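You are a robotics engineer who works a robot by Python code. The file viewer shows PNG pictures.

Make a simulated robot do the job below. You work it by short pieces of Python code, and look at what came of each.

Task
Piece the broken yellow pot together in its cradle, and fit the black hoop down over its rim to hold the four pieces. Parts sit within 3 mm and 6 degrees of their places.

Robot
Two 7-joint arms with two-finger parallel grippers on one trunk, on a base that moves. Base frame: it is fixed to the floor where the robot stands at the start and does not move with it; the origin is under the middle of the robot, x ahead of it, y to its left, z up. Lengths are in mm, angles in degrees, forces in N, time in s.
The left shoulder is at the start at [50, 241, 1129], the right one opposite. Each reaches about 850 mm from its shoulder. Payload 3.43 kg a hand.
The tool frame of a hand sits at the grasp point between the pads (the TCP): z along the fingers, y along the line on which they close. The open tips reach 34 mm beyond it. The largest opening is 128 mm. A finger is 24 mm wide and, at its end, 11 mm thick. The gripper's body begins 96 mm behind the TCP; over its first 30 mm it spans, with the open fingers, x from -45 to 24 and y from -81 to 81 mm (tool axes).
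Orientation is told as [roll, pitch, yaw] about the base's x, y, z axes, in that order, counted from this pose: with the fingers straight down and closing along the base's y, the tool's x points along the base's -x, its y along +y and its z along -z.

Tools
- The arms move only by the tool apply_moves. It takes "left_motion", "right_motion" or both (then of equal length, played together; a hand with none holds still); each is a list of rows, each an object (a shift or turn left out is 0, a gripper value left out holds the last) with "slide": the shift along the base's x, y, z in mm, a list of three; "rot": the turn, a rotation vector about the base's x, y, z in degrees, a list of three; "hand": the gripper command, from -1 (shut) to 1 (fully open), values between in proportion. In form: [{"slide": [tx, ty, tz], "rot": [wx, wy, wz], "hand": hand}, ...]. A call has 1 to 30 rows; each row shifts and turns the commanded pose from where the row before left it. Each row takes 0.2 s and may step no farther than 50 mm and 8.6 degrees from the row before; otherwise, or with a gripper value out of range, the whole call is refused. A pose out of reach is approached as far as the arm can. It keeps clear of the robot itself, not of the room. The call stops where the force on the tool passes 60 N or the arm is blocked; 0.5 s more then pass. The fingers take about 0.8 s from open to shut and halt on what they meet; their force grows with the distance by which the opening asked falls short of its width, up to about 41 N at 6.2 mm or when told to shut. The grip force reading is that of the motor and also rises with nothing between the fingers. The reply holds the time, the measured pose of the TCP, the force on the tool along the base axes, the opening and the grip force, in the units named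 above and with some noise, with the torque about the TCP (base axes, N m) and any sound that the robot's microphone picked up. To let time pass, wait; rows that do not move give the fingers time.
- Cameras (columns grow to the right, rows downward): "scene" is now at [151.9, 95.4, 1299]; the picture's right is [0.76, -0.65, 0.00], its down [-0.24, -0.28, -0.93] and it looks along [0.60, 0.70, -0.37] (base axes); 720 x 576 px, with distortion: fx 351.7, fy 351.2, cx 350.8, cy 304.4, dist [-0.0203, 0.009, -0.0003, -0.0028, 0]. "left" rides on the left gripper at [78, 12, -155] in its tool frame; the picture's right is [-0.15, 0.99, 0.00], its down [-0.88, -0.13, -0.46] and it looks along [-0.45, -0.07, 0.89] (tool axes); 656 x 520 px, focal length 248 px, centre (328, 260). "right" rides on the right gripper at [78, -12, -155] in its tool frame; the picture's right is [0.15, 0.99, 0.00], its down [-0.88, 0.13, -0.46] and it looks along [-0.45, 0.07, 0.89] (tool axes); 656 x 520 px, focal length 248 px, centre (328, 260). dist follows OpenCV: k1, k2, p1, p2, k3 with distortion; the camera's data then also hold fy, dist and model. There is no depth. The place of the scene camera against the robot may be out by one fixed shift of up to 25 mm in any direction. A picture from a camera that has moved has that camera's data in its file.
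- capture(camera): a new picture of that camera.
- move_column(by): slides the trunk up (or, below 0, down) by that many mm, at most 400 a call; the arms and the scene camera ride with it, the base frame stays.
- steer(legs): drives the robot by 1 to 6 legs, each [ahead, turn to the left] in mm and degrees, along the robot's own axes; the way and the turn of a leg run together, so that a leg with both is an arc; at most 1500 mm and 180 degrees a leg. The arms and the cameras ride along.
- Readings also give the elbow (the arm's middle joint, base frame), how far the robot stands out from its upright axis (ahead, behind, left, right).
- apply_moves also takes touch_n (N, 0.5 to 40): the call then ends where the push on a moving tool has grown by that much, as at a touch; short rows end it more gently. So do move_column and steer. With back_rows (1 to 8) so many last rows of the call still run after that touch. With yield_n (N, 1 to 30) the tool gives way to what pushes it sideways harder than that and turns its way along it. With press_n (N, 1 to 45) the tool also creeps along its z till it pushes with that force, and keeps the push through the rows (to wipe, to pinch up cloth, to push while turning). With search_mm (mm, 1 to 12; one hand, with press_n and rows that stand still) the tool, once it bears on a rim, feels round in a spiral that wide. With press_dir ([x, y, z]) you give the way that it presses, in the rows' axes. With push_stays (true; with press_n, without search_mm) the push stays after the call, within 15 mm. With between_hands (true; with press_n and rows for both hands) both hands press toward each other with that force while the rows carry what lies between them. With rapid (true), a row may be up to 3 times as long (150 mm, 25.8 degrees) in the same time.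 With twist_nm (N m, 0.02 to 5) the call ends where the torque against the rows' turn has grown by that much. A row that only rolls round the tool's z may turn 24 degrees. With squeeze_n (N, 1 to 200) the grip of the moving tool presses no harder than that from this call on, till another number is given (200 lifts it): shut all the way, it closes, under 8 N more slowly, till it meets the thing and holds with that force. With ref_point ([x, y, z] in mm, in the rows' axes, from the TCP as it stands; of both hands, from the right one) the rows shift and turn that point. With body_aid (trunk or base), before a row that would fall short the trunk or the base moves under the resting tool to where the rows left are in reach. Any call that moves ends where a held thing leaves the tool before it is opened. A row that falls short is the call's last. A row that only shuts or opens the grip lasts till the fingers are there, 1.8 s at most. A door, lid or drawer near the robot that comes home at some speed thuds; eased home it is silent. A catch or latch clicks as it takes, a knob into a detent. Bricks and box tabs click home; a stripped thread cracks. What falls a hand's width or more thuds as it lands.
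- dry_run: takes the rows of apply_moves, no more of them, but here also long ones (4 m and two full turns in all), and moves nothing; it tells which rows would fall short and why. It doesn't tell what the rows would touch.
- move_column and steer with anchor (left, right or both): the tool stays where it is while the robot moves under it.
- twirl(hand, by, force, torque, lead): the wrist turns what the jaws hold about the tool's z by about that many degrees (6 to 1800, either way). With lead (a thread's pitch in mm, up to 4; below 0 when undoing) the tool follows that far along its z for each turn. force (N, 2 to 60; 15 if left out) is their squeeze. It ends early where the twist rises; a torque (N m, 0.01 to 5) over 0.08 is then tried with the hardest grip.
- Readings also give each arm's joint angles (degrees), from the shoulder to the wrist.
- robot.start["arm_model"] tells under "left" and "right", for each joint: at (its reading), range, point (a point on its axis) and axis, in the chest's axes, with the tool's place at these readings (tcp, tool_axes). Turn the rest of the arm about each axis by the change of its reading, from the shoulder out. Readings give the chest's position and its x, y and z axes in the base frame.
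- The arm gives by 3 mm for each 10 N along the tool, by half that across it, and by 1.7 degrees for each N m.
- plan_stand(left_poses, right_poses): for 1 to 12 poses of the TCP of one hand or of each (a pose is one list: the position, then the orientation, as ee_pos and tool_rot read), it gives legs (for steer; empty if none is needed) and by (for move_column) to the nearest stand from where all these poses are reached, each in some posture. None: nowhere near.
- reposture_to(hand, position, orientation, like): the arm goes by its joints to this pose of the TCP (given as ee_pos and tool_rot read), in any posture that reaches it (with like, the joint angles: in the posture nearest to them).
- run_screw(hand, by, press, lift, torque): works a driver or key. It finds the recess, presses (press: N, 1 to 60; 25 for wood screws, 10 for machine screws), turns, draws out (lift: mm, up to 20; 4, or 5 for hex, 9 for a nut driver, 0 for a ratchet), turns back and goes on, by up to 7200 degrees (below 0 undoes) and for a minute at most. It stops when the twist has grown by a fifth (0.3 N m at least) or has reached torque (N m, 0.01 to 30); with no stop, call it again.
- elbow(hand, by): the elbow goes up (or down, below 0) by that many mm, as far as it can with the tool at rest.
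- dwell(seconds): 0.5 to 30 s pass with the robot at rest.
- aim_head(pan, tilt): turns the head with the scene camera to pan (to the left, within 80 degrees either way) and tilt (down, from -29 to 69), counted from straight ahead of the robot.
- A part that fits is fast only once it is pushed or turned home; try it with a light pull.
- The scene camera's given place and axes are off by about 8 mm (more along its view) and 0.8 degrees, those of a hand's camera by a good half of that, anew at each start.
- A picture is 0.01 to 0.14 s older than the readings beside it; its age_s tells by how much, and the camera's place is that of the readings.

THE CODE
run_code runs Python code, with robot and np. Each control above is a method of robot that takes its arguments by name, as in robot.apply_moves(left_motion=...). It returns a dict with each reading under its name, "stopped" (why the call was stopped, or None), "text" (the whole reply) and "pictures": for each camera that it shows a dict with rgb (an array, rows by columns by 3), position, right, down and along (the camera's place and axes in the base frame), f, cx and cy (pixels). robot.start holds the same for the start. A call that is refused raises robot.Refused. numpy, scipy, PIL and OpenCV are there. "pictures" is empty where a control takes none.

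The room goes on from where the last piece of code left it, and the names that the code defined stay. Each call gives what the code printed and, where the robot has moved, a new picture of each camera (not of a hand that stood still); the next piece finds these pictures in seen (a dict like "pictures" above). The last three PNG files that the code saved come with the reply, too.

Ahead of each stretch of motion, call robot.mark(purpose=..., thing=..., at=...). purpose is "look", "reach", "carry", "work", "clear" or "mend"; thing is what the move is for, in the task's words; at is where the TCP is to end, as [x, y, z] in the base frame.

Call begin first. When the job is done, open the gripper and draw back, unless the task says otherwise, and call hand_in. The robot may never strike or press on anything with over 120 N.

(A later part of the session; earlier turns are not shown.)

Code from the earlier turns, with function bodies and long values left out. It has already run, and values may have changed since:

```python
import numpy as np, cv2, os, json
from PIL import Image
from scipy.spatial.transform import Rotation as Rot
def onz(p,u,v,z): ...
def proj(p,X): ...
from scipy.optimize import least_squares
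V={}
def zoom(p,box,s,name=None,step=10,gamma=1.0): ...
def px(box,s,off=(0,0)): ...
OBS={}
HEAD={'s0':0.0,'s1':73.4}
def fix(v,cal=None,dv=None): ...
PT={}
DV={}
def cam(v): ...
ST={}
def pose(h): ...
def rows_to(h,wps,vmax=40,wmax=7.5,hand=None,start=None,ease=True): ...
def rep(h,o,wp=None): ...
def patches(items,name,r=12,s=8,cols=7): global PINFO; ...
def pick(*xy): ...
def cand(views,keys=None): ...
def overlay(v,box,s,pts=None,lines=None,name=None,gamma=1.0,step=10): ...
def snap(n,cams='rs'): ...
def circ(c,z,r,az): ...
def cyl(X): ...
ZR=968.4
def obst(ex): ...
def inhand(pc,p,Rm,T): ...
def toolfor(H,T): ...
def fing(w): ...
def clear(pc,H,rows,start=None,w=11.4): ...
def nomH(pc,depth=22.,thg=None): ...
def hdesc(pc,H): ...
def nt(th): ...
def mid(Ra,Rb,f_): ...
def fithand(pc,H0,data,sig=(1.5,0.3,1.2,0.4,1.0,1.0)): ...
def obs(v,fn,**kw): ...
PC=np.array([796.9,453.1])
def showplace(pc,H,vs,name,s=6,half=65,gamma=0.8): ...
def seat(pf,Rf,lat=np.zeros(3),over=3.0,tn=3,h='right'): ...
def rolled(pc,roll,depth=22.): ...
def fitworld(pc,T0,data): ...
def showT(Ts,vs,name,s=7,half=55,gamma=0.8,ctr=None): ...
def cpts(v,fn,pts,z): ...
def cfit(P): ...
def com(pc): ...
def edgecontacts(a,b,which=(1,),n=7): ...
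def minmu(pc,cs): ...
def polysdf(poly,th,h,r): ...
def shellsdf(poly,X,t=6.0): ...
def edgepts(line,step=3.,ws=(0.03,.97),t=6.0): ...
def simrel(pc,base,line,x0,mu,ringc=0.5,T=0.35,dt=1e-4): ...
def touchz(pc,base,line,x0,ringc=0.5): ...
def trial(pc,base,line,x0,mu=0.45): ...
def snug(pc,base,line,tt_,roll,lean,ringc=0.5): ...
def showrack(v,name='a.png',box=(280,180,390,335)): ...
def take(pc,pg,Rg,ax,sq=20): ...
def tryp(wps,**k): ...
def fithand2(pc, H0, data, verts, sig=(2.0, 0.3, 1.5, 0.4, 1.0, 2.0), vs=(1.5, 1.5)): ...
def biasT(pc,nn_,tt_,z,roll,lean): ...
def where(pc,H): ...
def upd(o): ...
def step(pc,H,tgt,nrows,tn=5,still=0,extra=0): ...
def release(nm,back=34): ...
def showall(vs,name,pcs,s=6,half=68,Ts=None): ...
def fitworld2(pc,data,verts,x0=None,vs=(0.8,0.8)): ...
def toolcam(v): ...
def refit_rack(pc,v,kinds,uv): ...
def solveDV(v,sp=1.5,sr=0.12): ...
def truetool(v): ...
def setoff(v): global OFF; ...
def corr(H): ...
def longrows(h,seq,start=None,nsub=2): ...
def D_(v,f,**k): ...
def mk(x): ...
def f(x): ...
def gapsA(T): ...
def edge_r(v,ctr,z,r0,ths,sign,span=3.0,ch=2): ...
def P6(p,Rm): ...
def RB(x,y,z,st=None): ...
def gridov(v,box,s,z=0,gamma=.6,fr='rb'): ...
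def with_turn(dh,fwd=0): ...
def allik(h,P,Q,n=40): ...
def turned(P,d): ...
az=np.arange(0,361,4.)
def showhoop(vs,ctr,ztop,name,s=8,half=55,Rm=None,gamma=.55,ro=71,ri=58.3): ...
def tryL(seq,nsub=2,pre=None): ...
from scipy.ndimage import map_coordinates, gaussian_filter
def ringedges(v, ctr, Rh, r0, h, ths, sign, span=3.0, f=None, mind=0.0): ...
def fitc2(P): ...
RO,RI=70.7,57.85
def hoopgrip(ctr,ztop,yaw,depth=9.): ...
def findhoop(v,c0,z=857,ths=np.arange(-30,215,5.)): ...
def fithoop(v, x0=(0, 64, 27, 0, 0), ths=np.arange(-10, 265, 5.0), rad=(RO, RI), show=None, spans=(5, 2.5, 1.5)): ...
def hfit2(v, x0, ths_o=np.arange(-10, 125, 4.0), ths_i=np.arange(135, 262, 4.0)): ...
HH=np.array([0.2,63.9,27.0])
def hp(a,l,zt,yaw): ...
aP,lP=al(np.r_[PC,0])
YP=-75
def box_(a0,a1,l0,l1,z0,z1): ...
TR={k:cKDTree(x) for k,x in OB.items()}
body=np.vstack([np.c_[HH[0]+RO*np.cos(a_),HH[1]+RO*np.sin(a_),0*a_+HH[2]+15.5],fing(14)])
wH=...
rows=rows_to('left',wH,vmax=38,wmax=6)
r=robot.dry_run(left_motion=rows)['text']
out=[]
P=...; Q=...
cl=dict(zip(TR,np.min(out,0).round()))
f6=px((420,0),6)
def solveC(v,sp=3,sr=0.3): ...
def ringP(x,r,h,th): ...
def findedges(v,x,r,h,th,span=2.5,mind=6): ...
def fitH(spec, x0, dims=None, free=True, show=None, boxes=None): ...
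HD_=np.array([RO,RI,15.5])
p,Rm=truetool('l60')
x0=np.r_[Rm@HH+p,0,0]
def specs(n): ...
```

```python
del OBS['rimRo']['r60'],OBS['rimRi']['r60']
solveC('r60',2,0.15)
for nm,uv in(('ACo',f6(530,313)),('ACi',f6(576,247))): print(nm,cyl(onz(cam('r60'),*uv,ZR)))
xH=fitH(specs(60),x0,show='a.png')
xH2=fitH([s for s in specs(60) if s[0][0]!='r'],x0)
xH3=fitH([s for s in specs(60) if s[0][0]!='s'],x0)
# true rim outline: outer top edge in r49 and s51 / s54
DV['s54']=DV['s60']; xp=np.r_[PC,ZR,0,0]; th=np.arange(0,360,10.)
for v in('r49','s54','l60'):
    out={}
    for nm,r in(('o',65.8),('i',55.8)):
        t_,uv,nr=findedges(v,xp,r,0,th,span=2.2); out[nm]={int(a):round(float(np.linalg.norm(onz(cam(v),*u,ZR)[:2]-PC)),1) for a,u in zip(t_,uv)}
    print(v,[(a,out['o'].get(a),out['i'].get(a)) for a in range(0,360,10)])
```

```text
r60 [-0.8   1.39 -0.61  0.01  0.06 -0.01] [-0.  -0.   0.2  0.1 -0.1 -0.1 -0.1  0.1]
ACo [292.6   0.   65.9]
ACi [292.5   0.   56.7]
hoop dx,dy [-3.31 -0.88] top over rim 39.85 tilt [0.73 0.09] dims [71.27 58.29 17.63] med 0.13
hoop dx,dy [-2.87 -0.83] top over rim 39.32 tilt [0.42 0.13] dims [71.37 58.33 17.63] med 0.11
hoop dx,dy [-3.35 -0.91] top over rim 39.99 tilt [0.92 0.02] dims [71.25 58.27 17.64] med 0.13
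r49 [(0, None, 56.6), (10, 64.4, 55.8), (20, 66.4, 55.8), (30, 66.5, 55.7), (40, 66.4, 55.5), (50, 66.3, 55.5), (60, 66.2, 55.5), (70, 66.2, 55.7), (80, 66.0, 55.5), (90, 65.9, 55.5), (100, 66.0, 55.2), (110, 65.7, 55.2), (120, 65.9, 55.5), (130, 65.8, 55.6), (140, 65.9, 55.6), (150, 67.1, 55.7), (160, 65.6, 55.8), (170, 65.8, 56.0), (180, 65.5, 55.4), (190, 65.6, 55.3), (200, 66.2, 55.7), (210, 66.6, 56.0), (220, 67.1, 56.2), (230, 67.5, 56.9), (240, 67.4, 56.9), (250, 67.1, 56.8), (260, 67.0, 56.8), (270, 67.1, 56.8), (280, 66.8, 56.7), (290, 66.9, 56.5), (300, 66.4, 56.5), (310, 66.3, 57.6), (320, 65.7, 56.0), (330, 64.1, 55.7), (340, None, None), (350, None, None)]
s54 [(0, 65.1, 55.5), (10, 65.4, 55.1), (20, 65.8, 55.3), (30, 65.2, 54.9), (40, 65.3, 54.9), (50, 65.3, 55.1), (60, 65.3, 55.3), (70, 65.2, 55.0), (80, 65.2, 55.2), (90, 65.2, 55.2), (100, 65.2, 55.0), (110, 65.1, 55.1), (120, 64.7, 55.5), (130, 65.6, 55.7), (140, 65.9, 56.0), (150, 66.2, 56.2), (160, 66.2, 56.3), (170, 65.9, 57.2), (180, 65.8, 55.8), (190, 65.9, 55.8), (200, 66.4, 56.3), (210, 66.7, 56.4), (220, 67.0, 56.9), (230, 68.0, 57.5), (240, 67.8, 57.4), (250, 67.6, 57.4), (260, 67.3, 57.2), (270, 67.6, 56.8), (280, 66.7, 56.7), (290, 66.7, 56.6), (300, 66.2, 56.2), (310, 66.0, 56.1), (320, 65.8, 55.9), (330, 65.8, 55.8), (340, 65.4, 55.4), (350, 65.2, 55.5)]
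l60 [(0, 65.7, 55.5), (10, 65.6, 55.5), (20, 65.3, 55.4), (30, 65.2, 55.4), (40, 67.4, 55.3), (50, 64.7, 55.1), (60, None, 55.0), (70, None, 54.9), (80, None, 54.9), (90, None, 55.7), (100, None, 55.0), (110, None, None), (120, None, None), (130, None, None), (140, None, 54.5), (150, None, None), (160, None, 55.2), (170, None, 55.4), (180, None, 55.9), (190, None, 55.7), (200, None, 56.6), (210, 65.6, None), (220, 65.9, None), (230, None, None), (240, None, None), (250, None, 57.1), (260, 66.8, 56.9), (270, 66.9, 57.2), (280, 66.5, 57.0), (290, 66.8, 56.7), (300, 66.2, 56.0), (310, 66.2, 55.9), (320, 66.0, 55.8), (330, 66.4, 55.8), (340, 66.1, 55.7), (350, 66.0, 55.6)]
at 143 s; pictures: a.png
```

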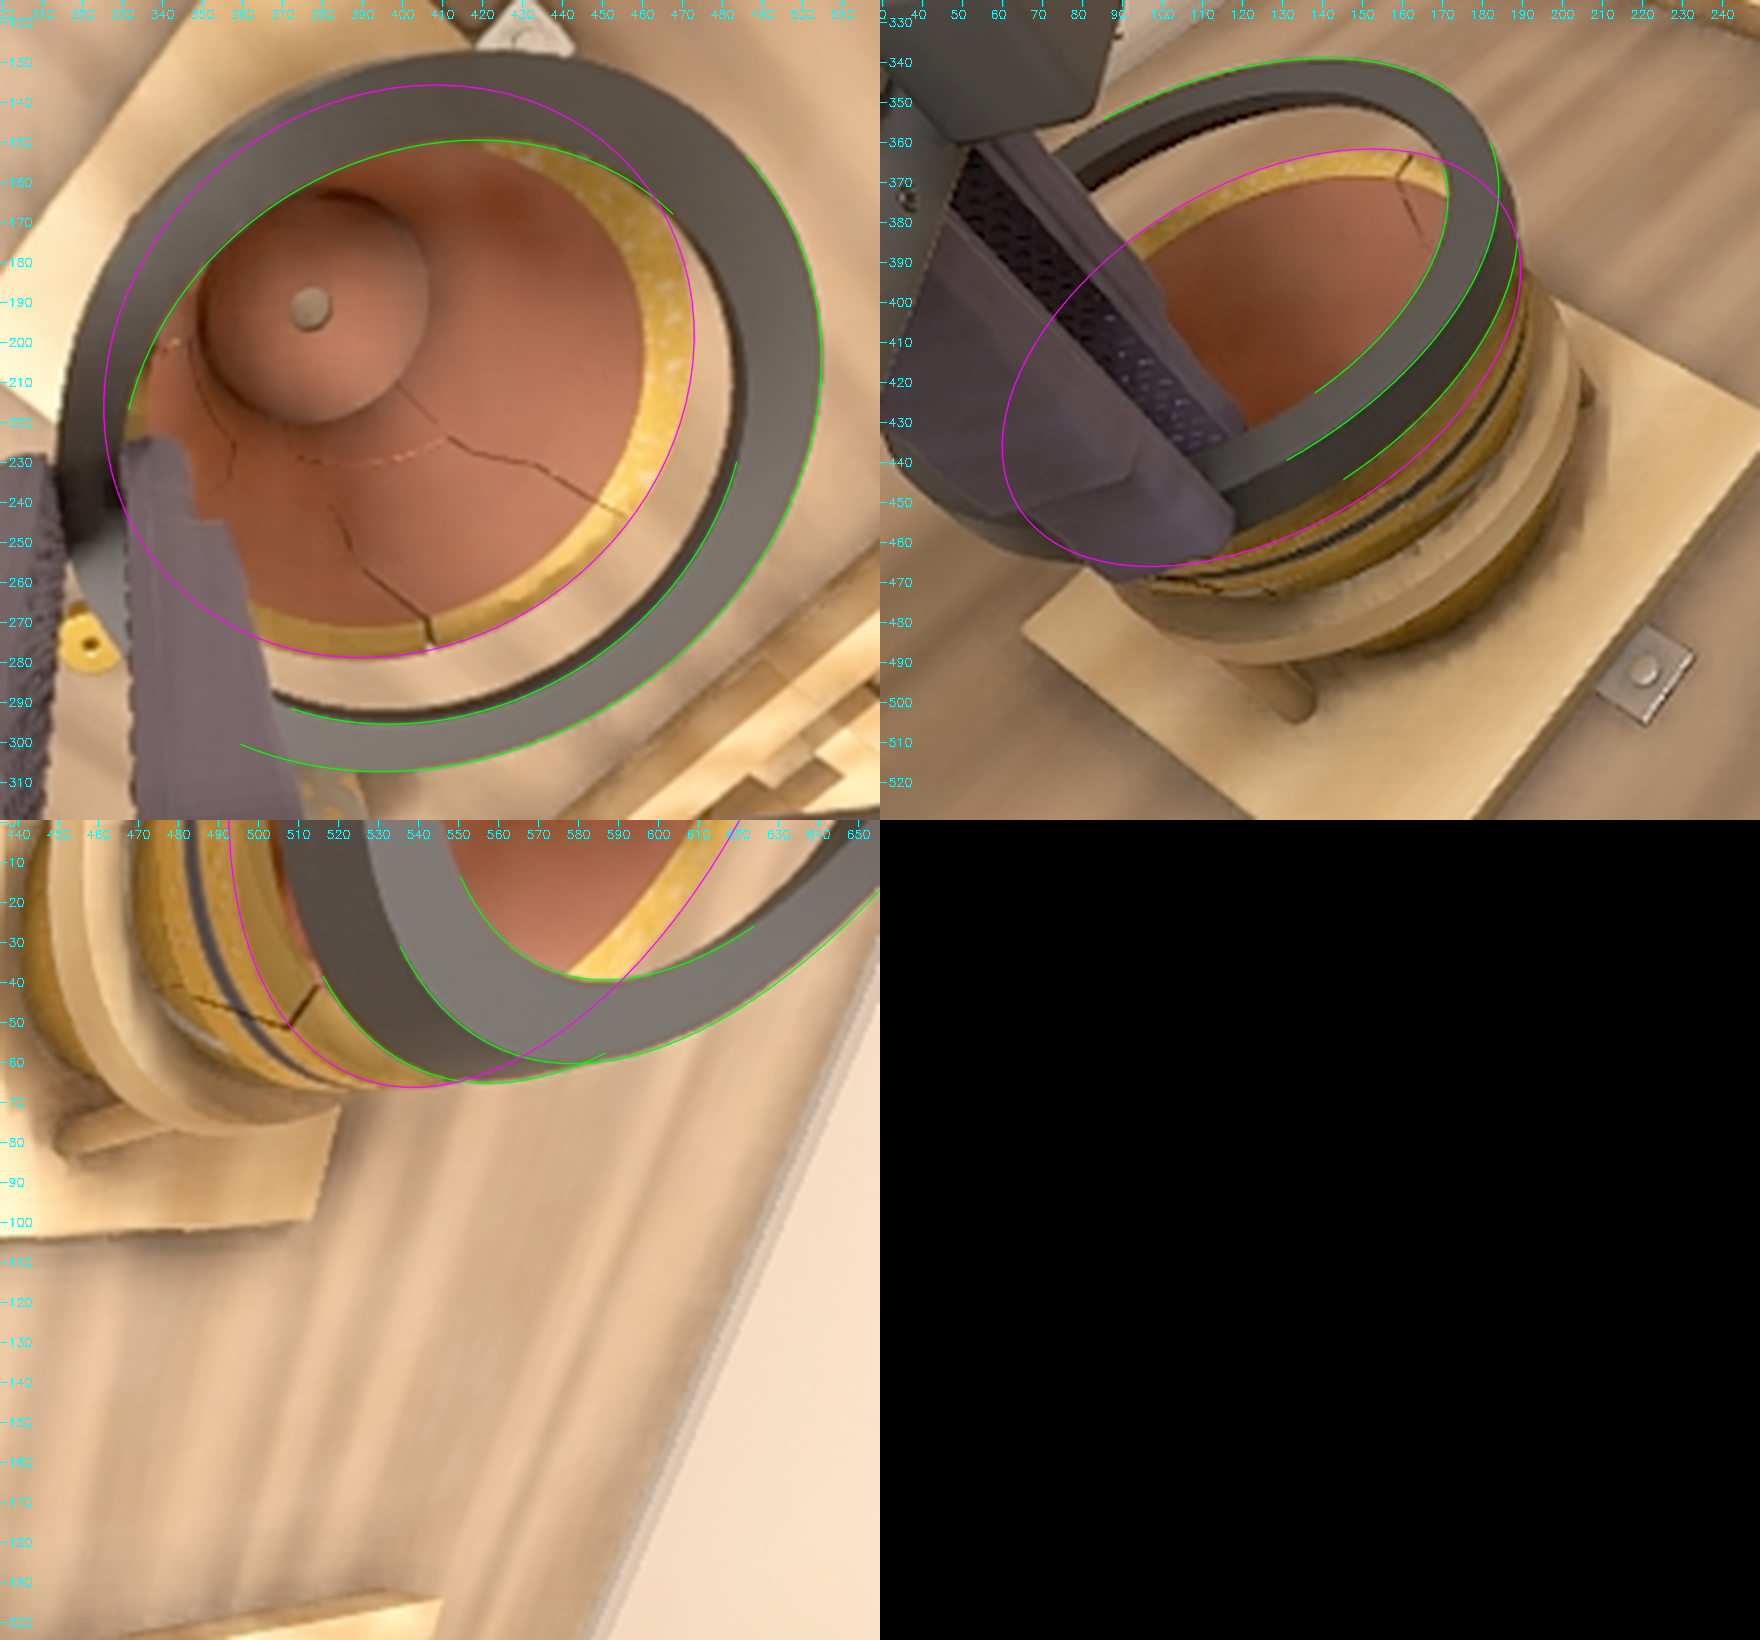

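```python
HD_=xH[5:].copy()
box=(70,330,190,400)
ln=[(ringP(xH2,r,-xH2[7],np.arange(-30,80,2.)),c) for r,c in((66,(255,0,0)),(68,(0,255,0)),(70,(0,128,255)))]
im1=np.vstack([zoom(V['s60'],box,12,gamma=.5),overlay('s60',box,12,lines=ln+[(ringP(xH2,xH2[6],0,np.arange(-30,80,2.)),(255,255,0)),(ringP(xH2,xH2[6],-4,np.arange(-30,80,2.)),(255,0,255))],gamma=.5)])
Image.fromarray(im1).save('a.png')
for v,x,th in(('s60',xH2,np.arange(5,66,5.)),):
    t_,uv,nr=findedges(v,x,68,-x[7],th,span=2)
    for a,u,n in zip(t_,uv,nr):
        s=least_squares(lambda r:((proj(cam(v),ringP(x,r[0],-x[7],np.array([a])))[0]-u)@n),[68.]); print(a,s.x.round(1),end='; ')
```

```text
5.0 [67.8]; 10.0 [68.]; 15.0 [68.2]; 20.0 [68.2]; 25.0 [68.]; 30.0 [68.2]; 35.0 [68.]; 40.0 [68.2]; 45.0 [68.2]; 50.0 [68.4]; 55.0 [68.3];
at 143 s; pictures: a.png
```

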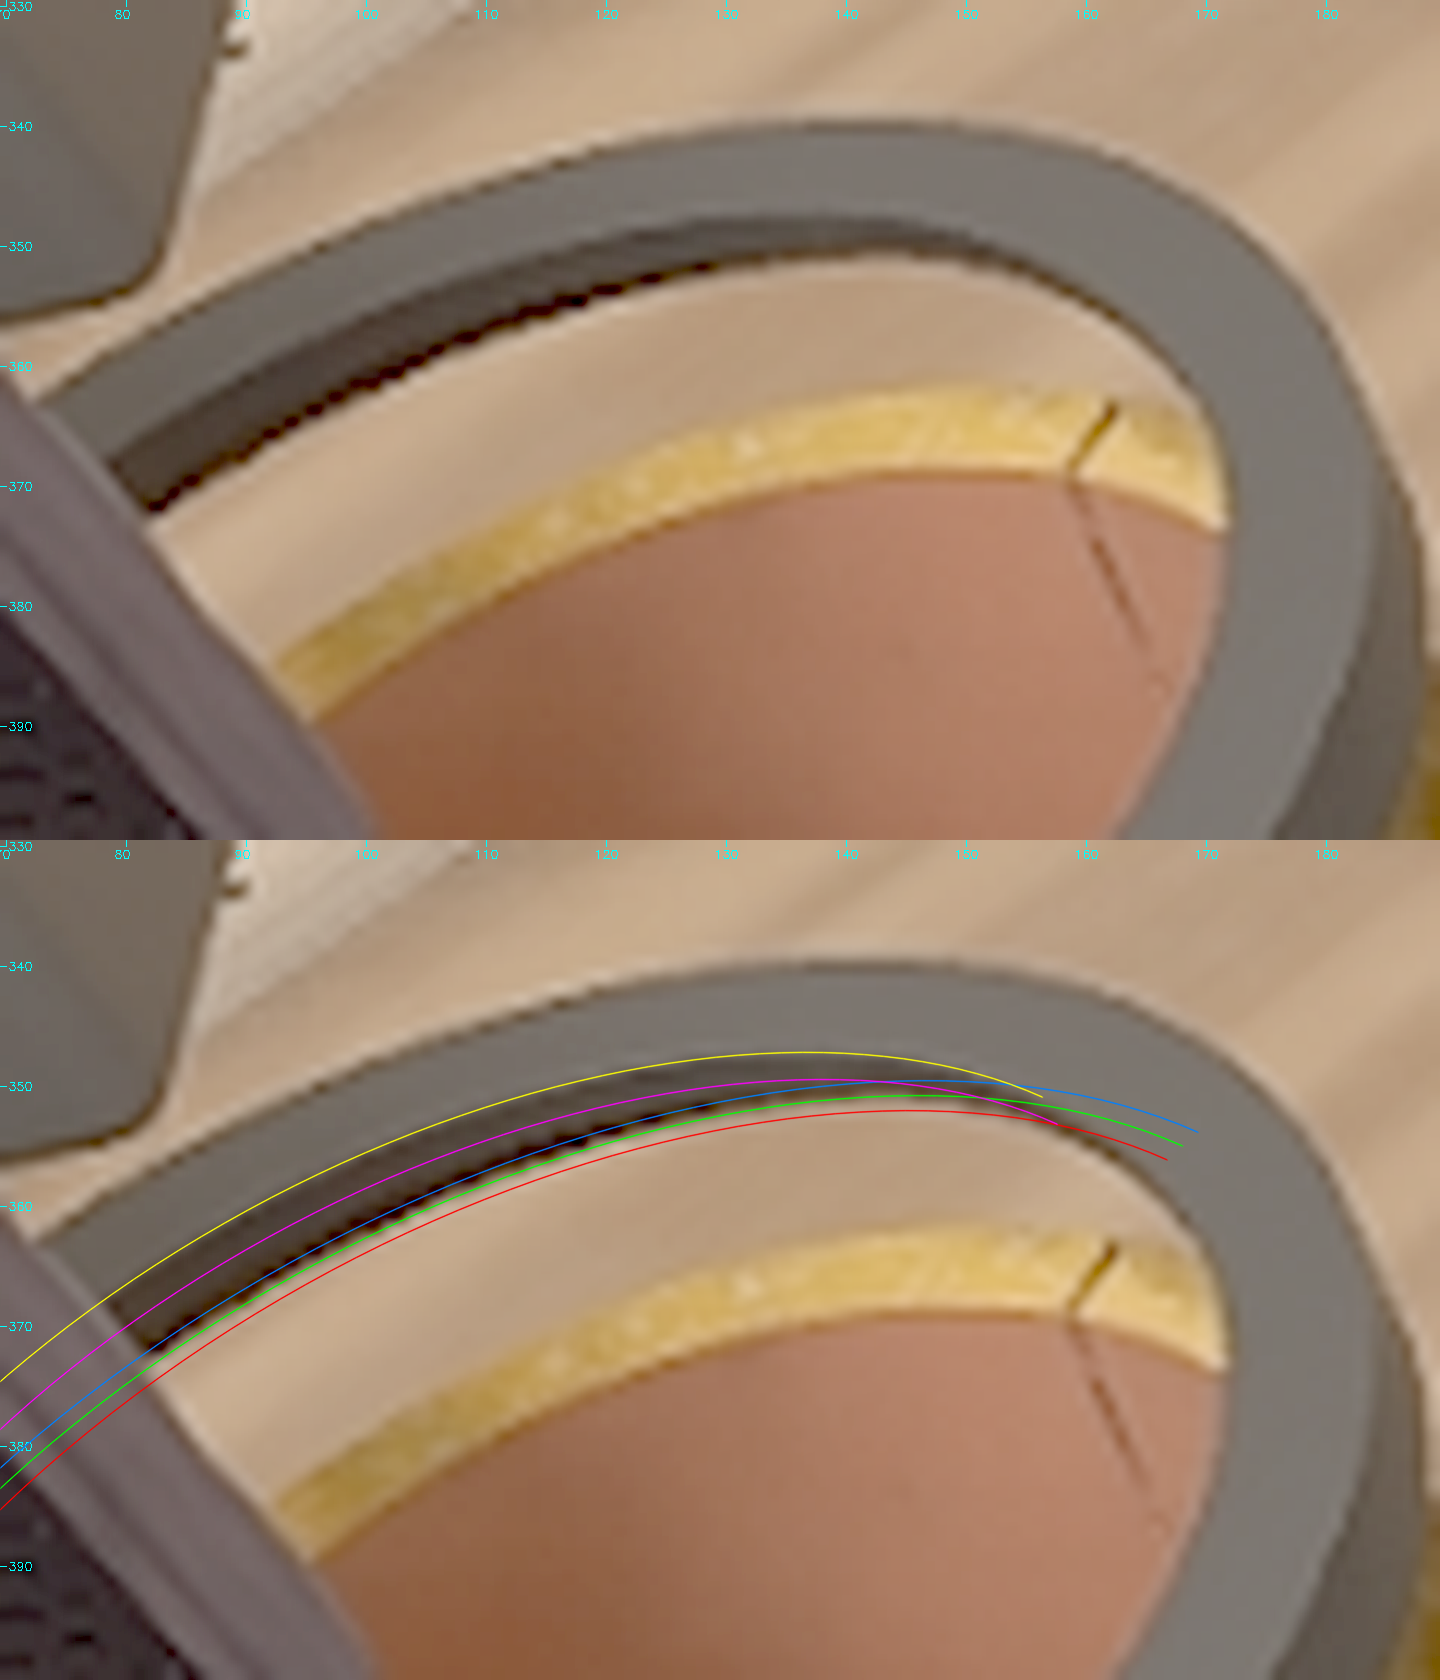

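```python
TC=PC+np.array([-0.3,-0.8])
def hoopstep(x,top,n,tn=4,still=0,tilt=(0,0),tc=None):
    # move the held hoop from its measured pose x to the target centre and height
    p,Rm=pose('left'); arm=Rm@HH; rv=np.r_[np.array(tilt)-x[3:5],0]; D=Rot.from_rotvec(rv,degrees=True).as_matrix()
    d=np.r_[TC if tc is None else tc,ZR+top]-x[:3]-(D@arm-arm); print('move',d.round(2),rv.round(2))
    o=upd(robot.apply_moves(left_motion=[{'slide':[float(a) for a in d/n],'rot':[float(a) for a in rv/n]}]*n+[{}]*still,touch_n=tn)); rep('left',o); return x[:5]+np.r_[d+(D@arm-arm),rv[:2]]
xm=np.r_[(xH[:5]+xH2[:5])/2]
xe=hoopstep(xm,21,5); snap(61,'lsr')
patches(cand(['l61'],['bFL','bBL','brass','lTL','lTR','lBR','lBL','rimRi'])+cand(['s61'],['bFL','bFR','bBL','brass','screw'])+cand(['r61'],['bFR','bBR','brass','screw']),'b.png',r=10,s=10)
```

```text
move [  2.74   0.33 -18.54] [-0.58 -0.11  0.  ]
t=145.0 stop=None pos=[ 738.1  436.8 1014.5] rpy=[0.1, -0.5, -75.4] F=[0.1, -0.1, -0.7] T=[-0.01, 0.02, 0.02] w=13.9 g=25.0 q=[97.4, 8.7, -85.0, 89.2, 97.5, -95.9, -36.9] chest=[410.9, 168.0, 1173.0]
  | left joints allow a turn about the tool's z of: [130.0, -210.0]
at 145 s; pictures: scene, left, b.png
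```

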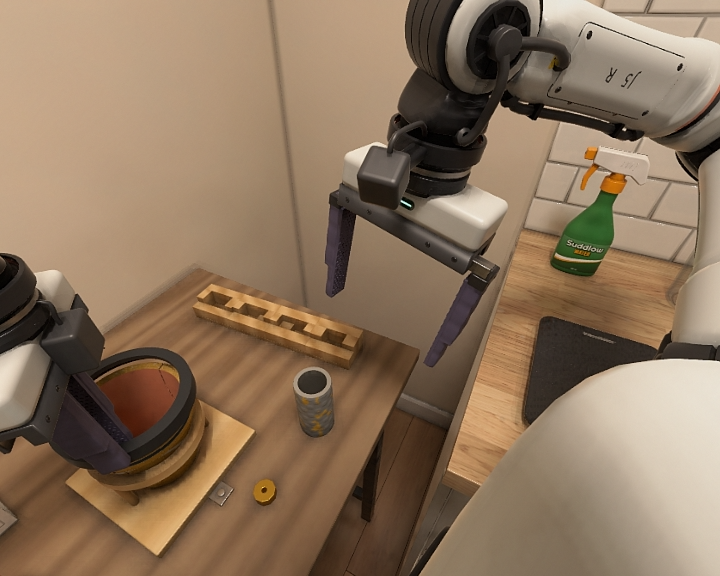

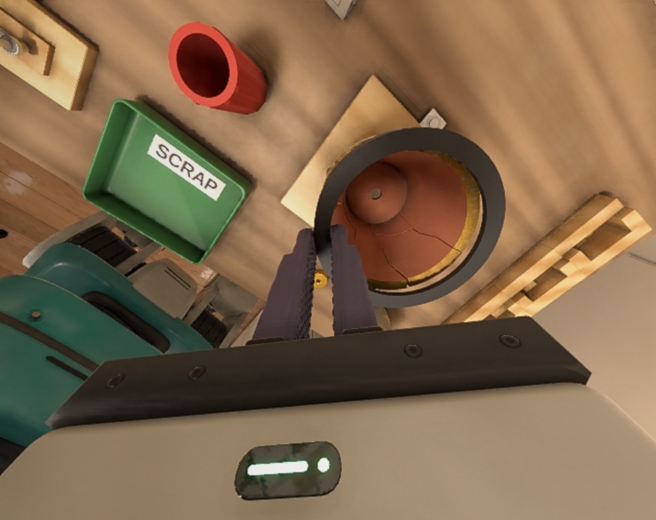

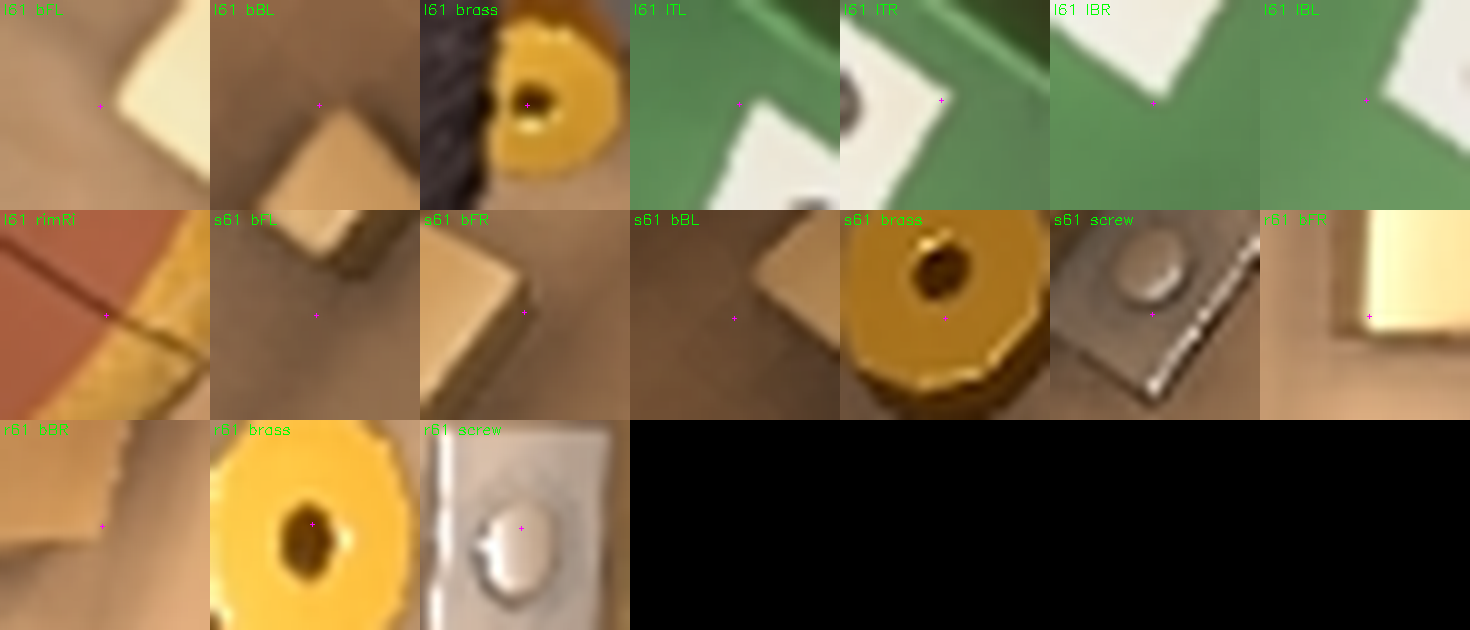

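```python
pick((113,104),(341,104),(533,102),(757,95),(953,94),(1163,101),(1379,95),(118,315)); solveDV('l61')
def track(v,ref,keys,r=9):
    g=lambda w:cv2.cvtColor(V[w]['rgb'].astype(np.float32),cv2.COLOR_RGB2GRAY)
    a,b=g(ref),g(v); sh=[]
    for k in keys:
        u=np.array(OBS[k][ref]); i,j=int(round(u[0])),int(round(u[1]))
        Tm=a[j-r:j+r+1,i-r:i+r+1]; Im=b[j-r-4:j+r+5,i-r-4:i+r+5]; Wm=np.array([[1,0,4],[0,1,4]],np.float32)
        try:
            cc,Wm=cv2.findTransformECC(Tm,Im,Wm,cv2.MOTION_TRANSLATION,(3,50,1e-5),None,1)
            if cc>0.95: d=Wm[:,2]-4; OBS[k][v]=tuple(u+d); sh.append(d)
        except cv2.error: pass
    for k in('position','right','down','along'): V[v][k]=V[ref][k]
    c0=cam(ref); ks=[k for k in keys if v in OBS[k]]; X=np.array([PT[k] for k in ks]); want=proj(c0,X)+np.array(sh)
    s=least_squares(lambda d:np.r_[d/([1.5]*3+[.05]*3),((proj(fix(v,None,DV[ref]+d),X)-want)/0.1).ravel()],np.zeros(6)); DV[v]=DV[ref]+s.x
    print(v,len(sh),'shift',np.mean(sh,0).round(2),s.x.round(2))
def statics(n): track(f's{n}','s60',['bFL','bFR','bBL','brass','screw']); track(f'r{n}','r60',['bFR','bBR','brass','screw'])
statics(61)
x1=fitH(specs(61),xe,free=False,show='a.png'); x2=fitH([s for s in specs(61) if s[0][0]!='r'],xe,free=False); x3=fitH([s for s in specs(61) if s[0][0]!='l'],xe,free=False)
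```

```text
l61 DV [-1.23 -0.25  0.24 -0.03  0.06  0.14] res [ 0.2  0.  -0.1 -0.1  0.2  0.1 -0.3  0.3  0.1  0.2  0.2 -0.3  0.1 -0.2 -0.5  0. ] tcp offset [-1.2 -0.3  0.3]
s61 5 shift [-0.02  0.01] [ 0.01  0.07 -0.01 -0.01 -0.   -0.  ]
r61 4 shift [-0.06 -0.  ] [-0.18 -0.07  0.14  0.01 -0.02 -0.01]
hoop dx,dy [ 2.04 -1.23] top over rim 19.29 tilt [ 0.05 -0.67] dims [71.27 58.29 17.63] med 0.19
hoop dx,dy [ 2.31 -1.15] top over rim 18.99 tilt [-0.13 -0.8 ] dims [71.27 58.29 17.63] med 0.13
hoop dx,dy [ 1.7  -1.46] top over rim 19.22 tilt [-0.23 -0.25] dims [71.27 58.29 17.63] med 0.09
at 145 s; pictures: a.png
```

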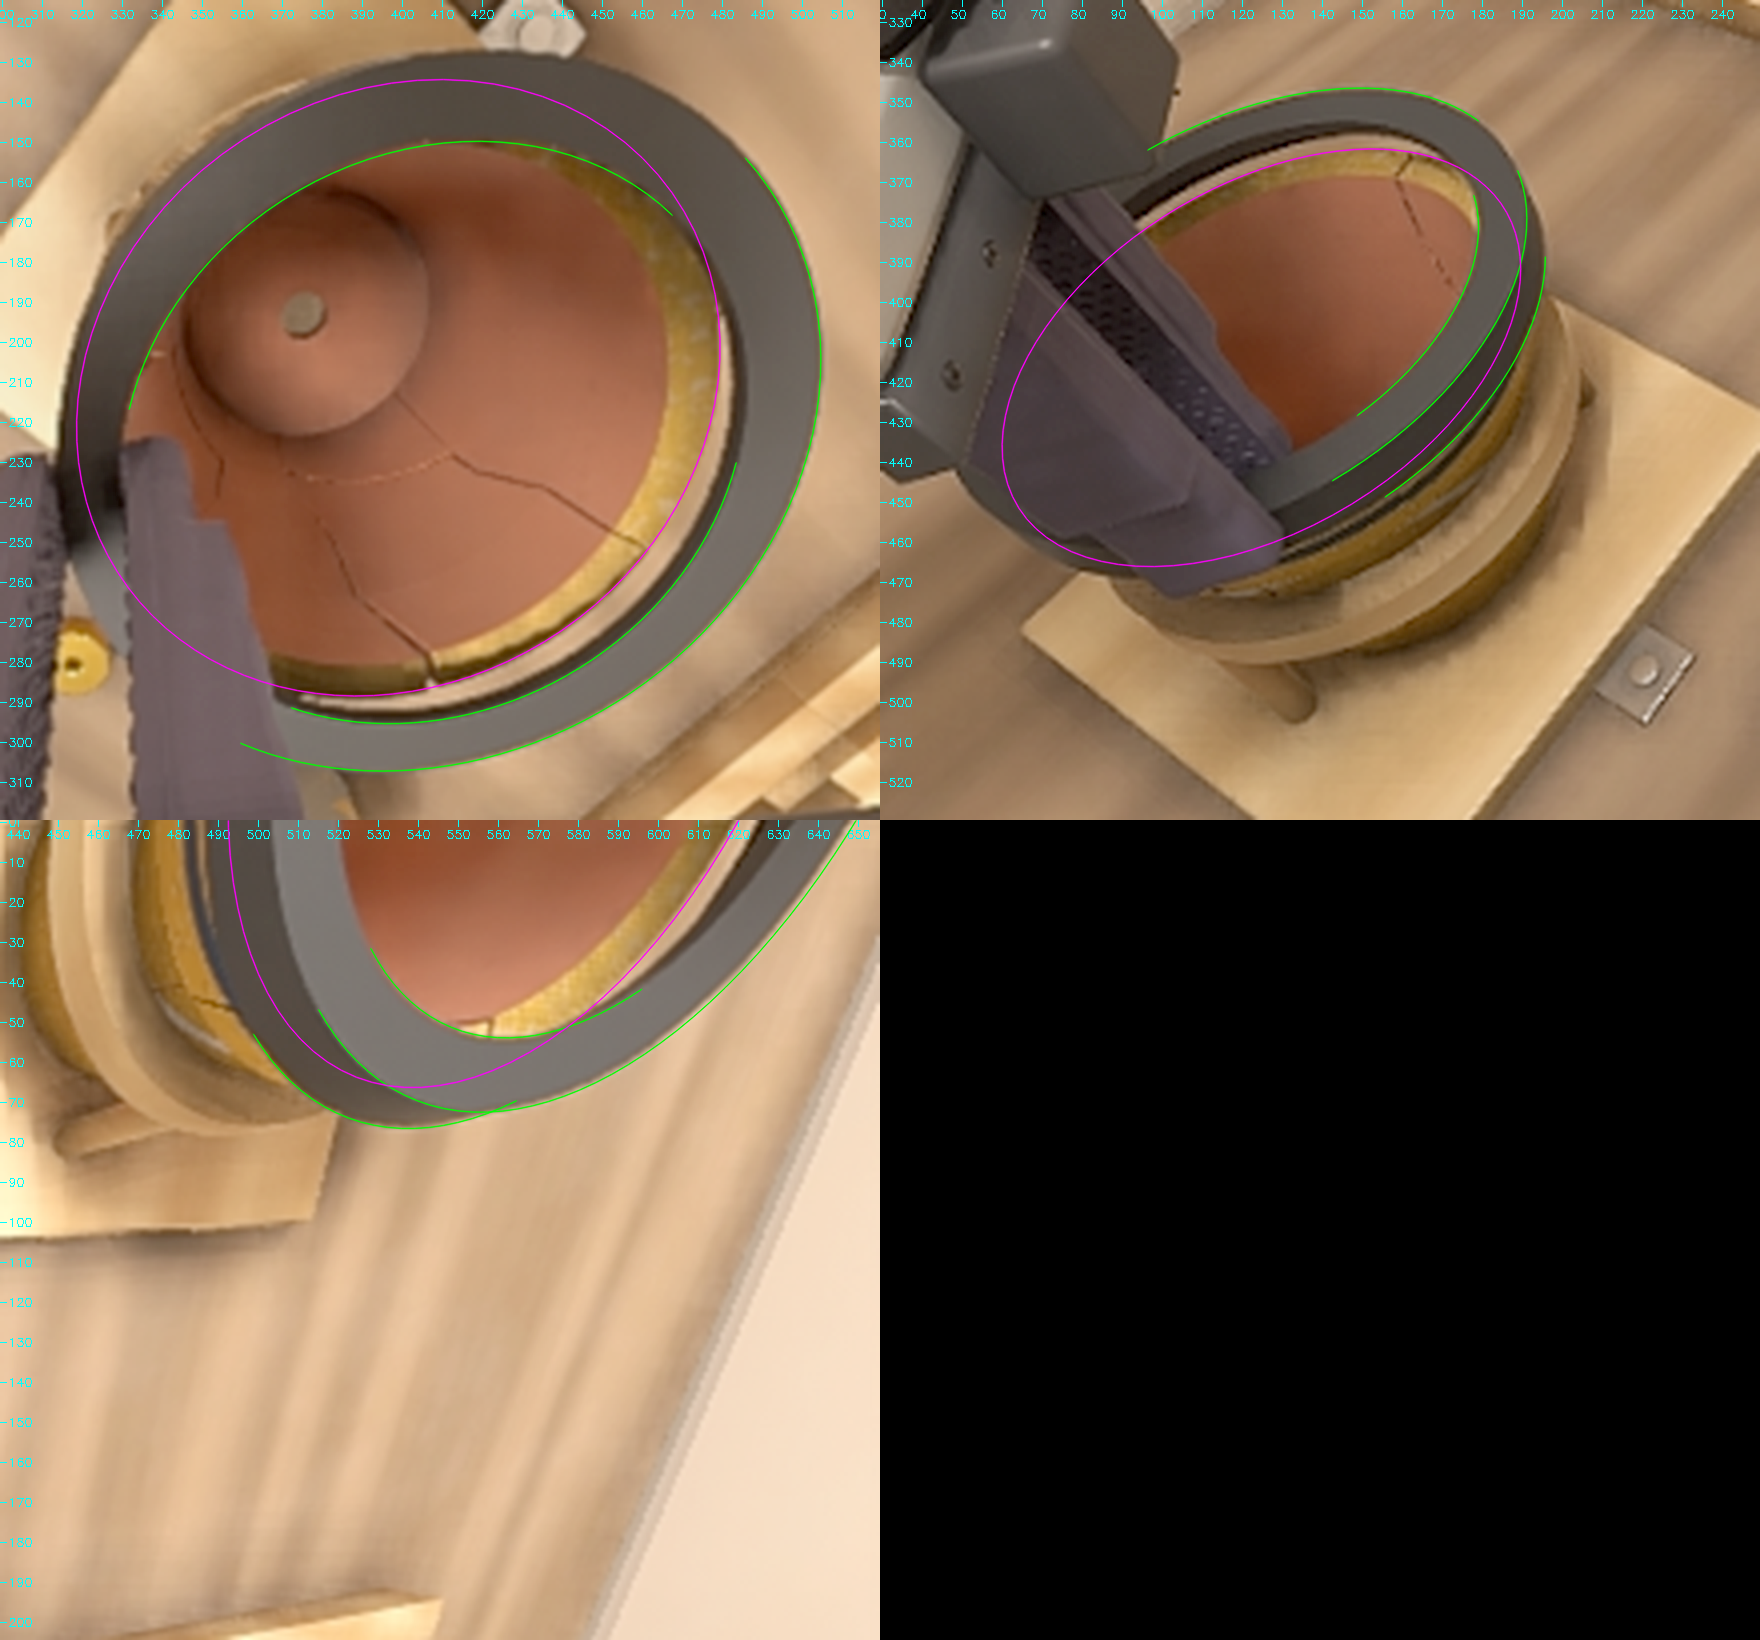

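```python
xm=(x1[:5]+x2[:5]+x3[:5])/3
xe=hoopstep(xm,19.0,2,still=2); snap(62,'lsr'); statics(62)
x3=fitH([s for s in specs(62) if s[0][0]!='l'],xe,free=False)
patches(cand(['l62'],['bFL','bBL','brass','lTL','lTR','lBR','lBL','rimRi']),'b.png',r=10,s=10)
```

```text
move [-2.05  0.43  0.42] [0.1  0.57 0.  ]
t=145.9 stop=None pos=[ 735.4  437.5 1014.2] rpy=[-0.6, -0.2, -75.3] F=[-0.5, 0.0, -0.7] T=[0.0, 0.04, 0.01] w=13.9 g=23.9 q=[97.5, 8.6, -85.0, 88.9, 97.8, -96.4, -37.1] chest=[410.9, 168.1, 1173.0]
  | left joints allow a turn about the tool's z of: [130.0, -210.0]
s62 5 shift [ 0.06 -0.05] [-0.07  0.01 -0.08  0.01 -0.   -0.  ]
r62 4 shift [-0.03  0.3 ] [-0.21  0.08  0.04  0.   -0.01  0.04]
hoop dx,dy [-0.44 -0.76] top over rim 19.58 tilt [-0.18  0.45] dims [71.27 58.29 17.63] med 0.1
at 146 s; pictures: scene, b.png
```

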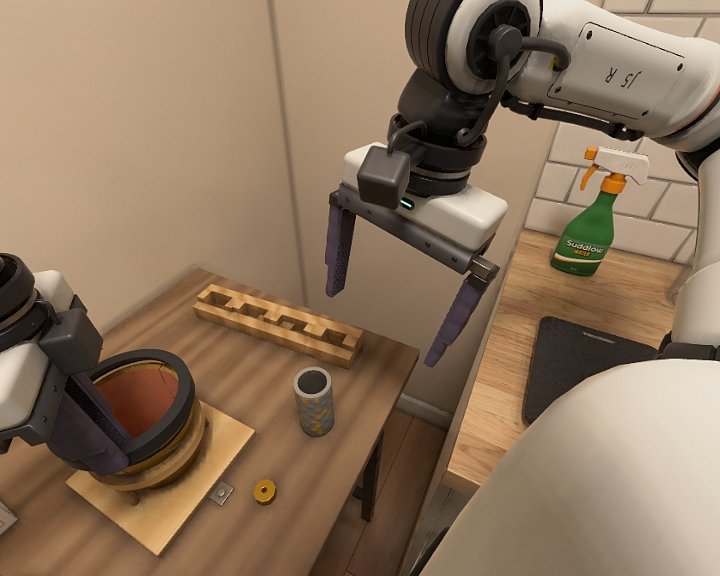

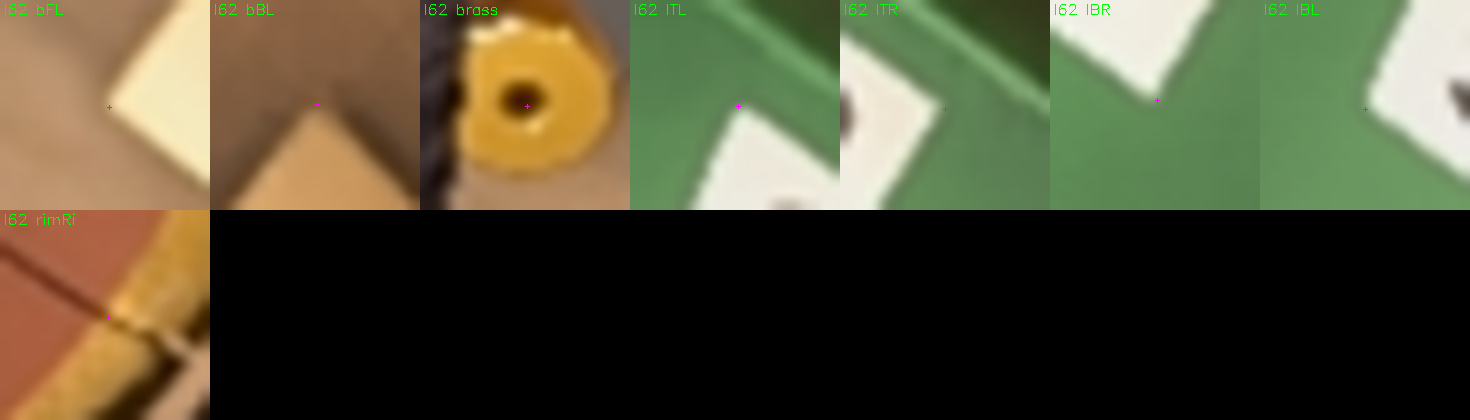

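```python
pick((106,105),(319,102),(521,101),(739,102),(944,106),(1154,103),(1365,105),(106,315)); solveDV('l62')
x1=fitH(specs(62),xe,free=False); xm=(x1[:5]+x3[:5])/2
xe=hoopstep(xm,11.0,6,tn=4,still=3,tilt=xm[3:5],tc=xm[:2]*0.5+TC*0.5); print(ST.get('left_mean force')); snap(63,'lsr'); statics(63)
x3=fitH([s for s in specs(63) if s[0][0]!='l'],xe,free=False)
Image.fromarray(np.vstack([np.hstack([zoom(V['l63'],(300,115,520,320),4,gamma=.7),zoom(V['s63'],(30,325,250,530),4,gamma=.7)]),np.hstack([zoom(V[v],(436,0,656,110),4,gamma=.7) for v in('r62','r63')])])).save('a.png')
```

```text
l62 DV [ 0.15 -0.21  0.21 -0.   -0.    0.06] res [-0.1  0.1  0.2 -0.1  0.4  0.3 -0.1  0.   0.   0.1  0.2 -0.5 -0.1  0.  -0.3  0. ] tcp offset [ 0.2 -0.2  0.2]
hoop dx,dy [ 0.03 -0.11] top over rim 19.17 tilt [0.3  0.29] dims [71.27 58.28 17.63] med 0.19
move [-0.05 -0.18 -8.37] [0. 0. 0.]
t=147.9 stop=None pos=[ 735.8  437.9 1003.4] rpy=[-0.6, -0.2, -75.3] F=[0.3, -0.4, -0.3] T=[-0.02, 0.04, -0.01] w=13.9 g=24.2 q=[96.6, 8.8, -85.5, 89.4, 97.0, -95.7, -36.9] chest=[410.9, 168.1, 1173.0]
  | left joints allow a turn about the tool's z of: [130.0, -210.0]
[0.1, -0.28, -0.5]
s63 5 shift [ 0.02 -0.03] [-0.01 -0.   -0.09  0.   -0.    0.  ]
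r63 4 shift [0.04 0.12] [-0.16  0.14 -0.06 -0.01  0.01 -0.03]
hoop dx,dy [-0.31 -0.43] top over rim 9.94 tilt [-0.13  0.48] dims [71.27 58.29 17.63] med 0.1
at 148 s; pictures: scene, left, a.png
```

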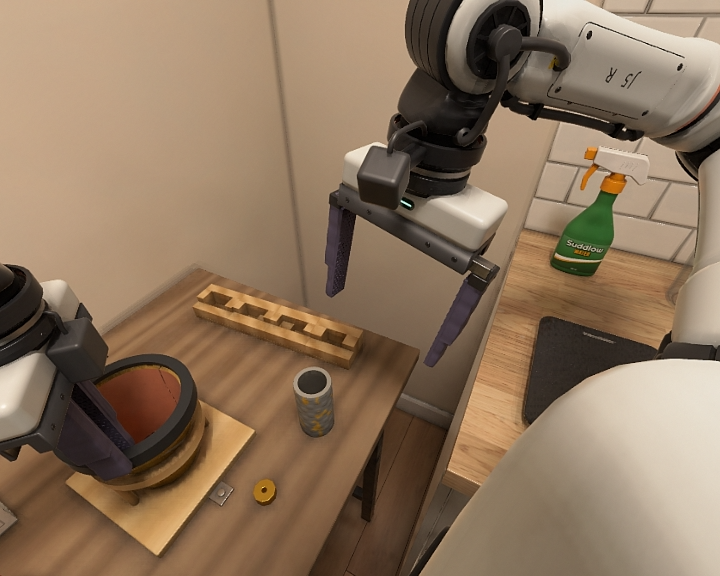

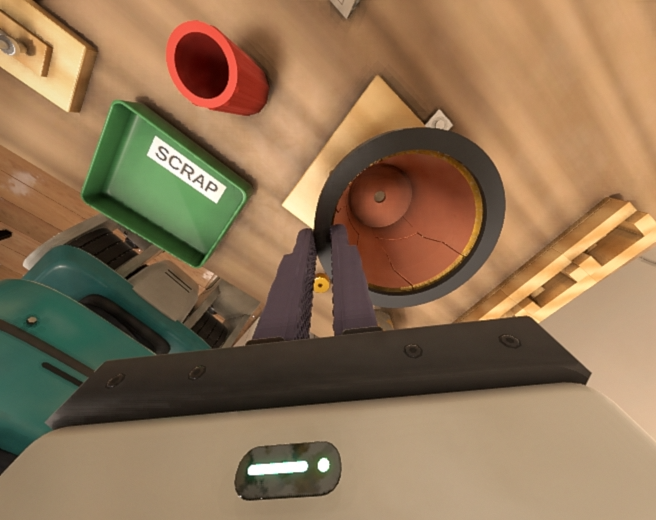

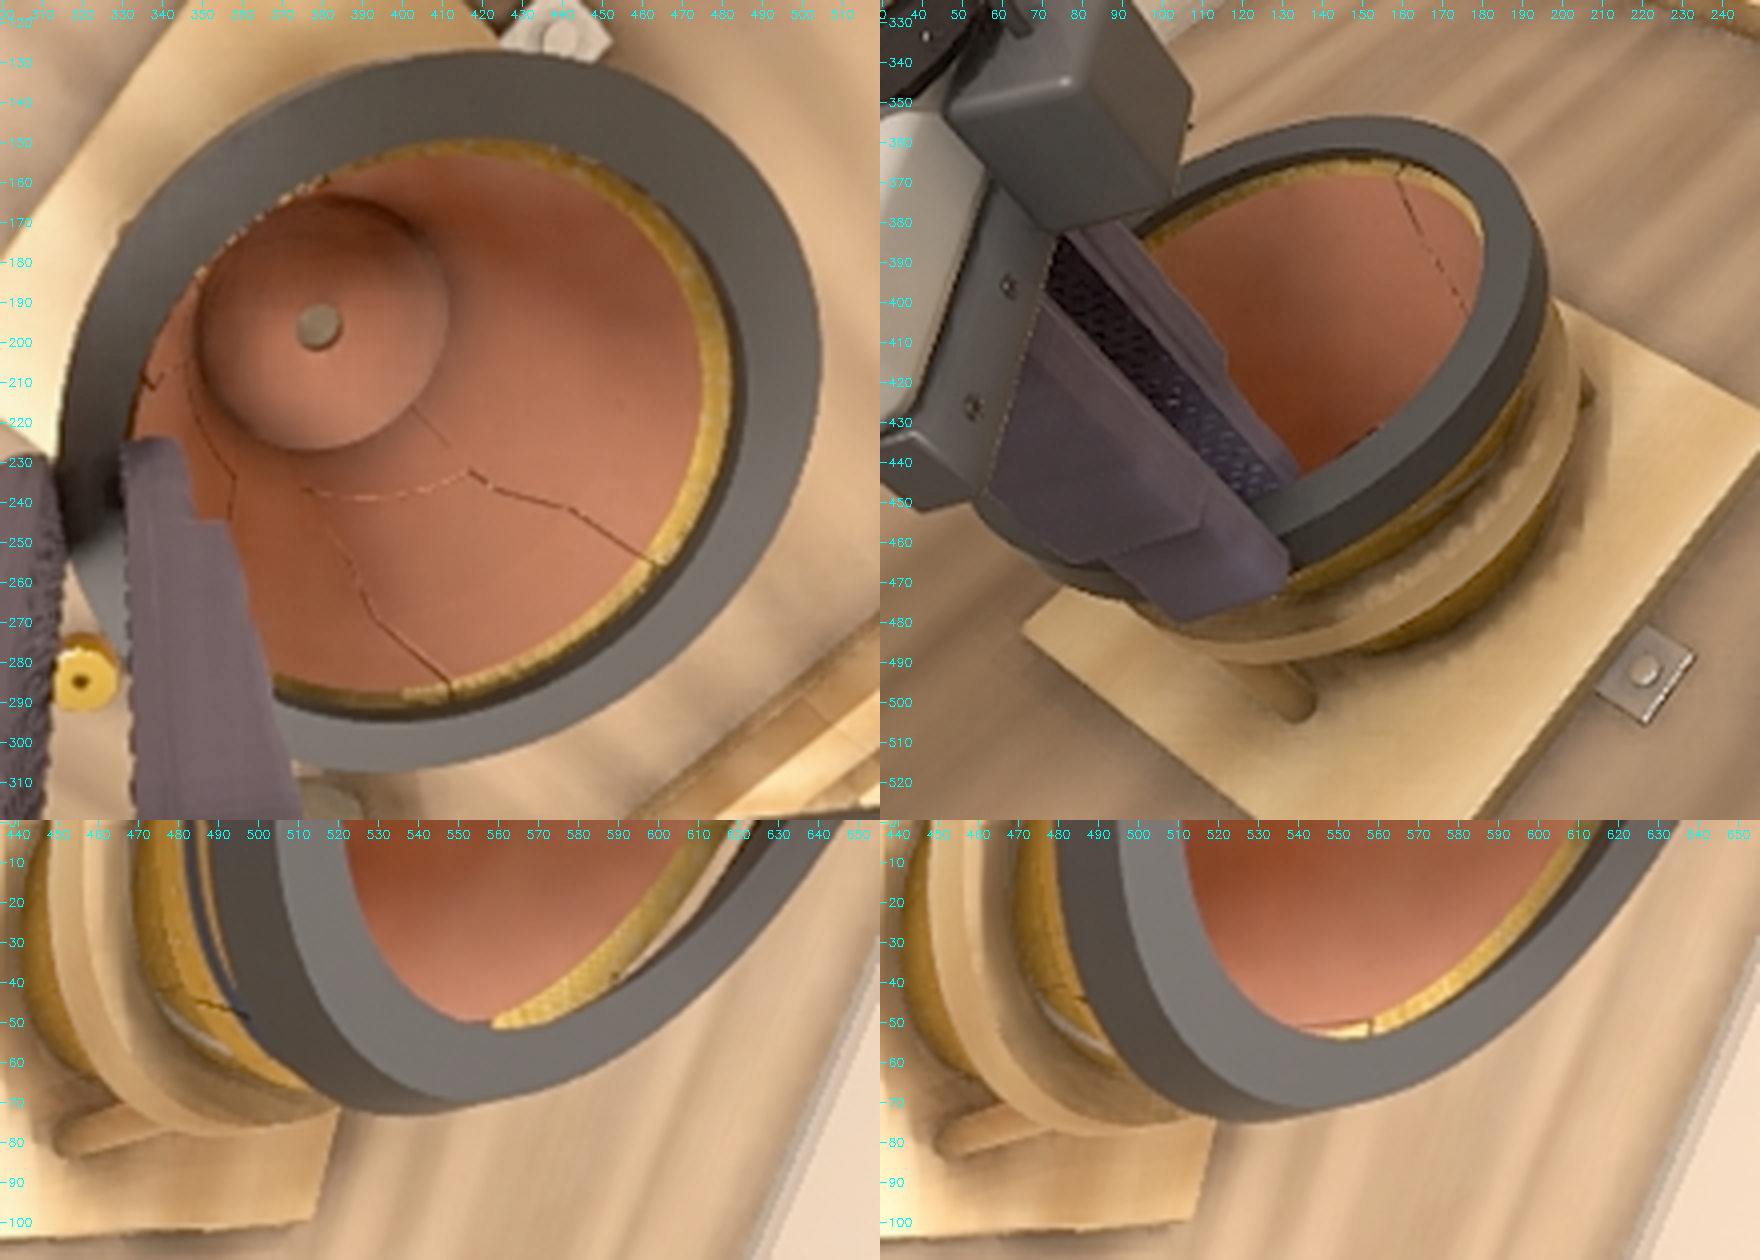

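```python
o=upd(robot.apply_moves(left_motion=[{'slide':[0,0,-1.0]}]*2+[{}]*3,touch_n=3)); rep('left',o); print(ST.get('left_mean force')); snap(64,'lsr'); statics(64)
x3=fitH([s for s in specs(64) if s[0][0]!='l'],x3[:5]+[0,0,-2,0,0],free=False)
Image.fromarray(np.vstack([np.hstack([zoom(V['l64'],(300,115,520,320),4,gamma=.7),zoom(V['s64'],(30,325,250,530),4,gamma=.7)]),np.hstack([zoom(V[v],(436,0,656,110),4,gamma=.7) for v in('r63','r64')])])).save('a.png')
```

```text
t=149.1 stop=None pos=[ 734.6  437.3 1003.3] rpy=[-0.6, -0.2, -75.3] F=[0.0, -0.4, -0.5] T=[-0.03, 0.02, 0.02] w=13.9 g=24.0 q=[96.4, 8.8, -85.6, 89.5, 96.8, -95.5, -36.9] chest=[410.9, 168.1, 1173.0]
  | left joints allow a turn about the tool's z of: [130.0, -210.0]
[-0.03, -0.07, -0.51]
s64 5 shift [-0.   -0.03] [-0.02  0.03 -0.03 -0.    0.   -0.  ]
r64 4 shift [0.05 0.13] [-0.13  0.12 -0.03 -0.01  0.01 -0.02]
hoop dx,dy [-0.37 -0.56] top over rim 8.22 tilt [-0.14  0.53] dims [71.27 58.29 17.63] med 0.1
at 149 s; pictures: scene, a.png
```

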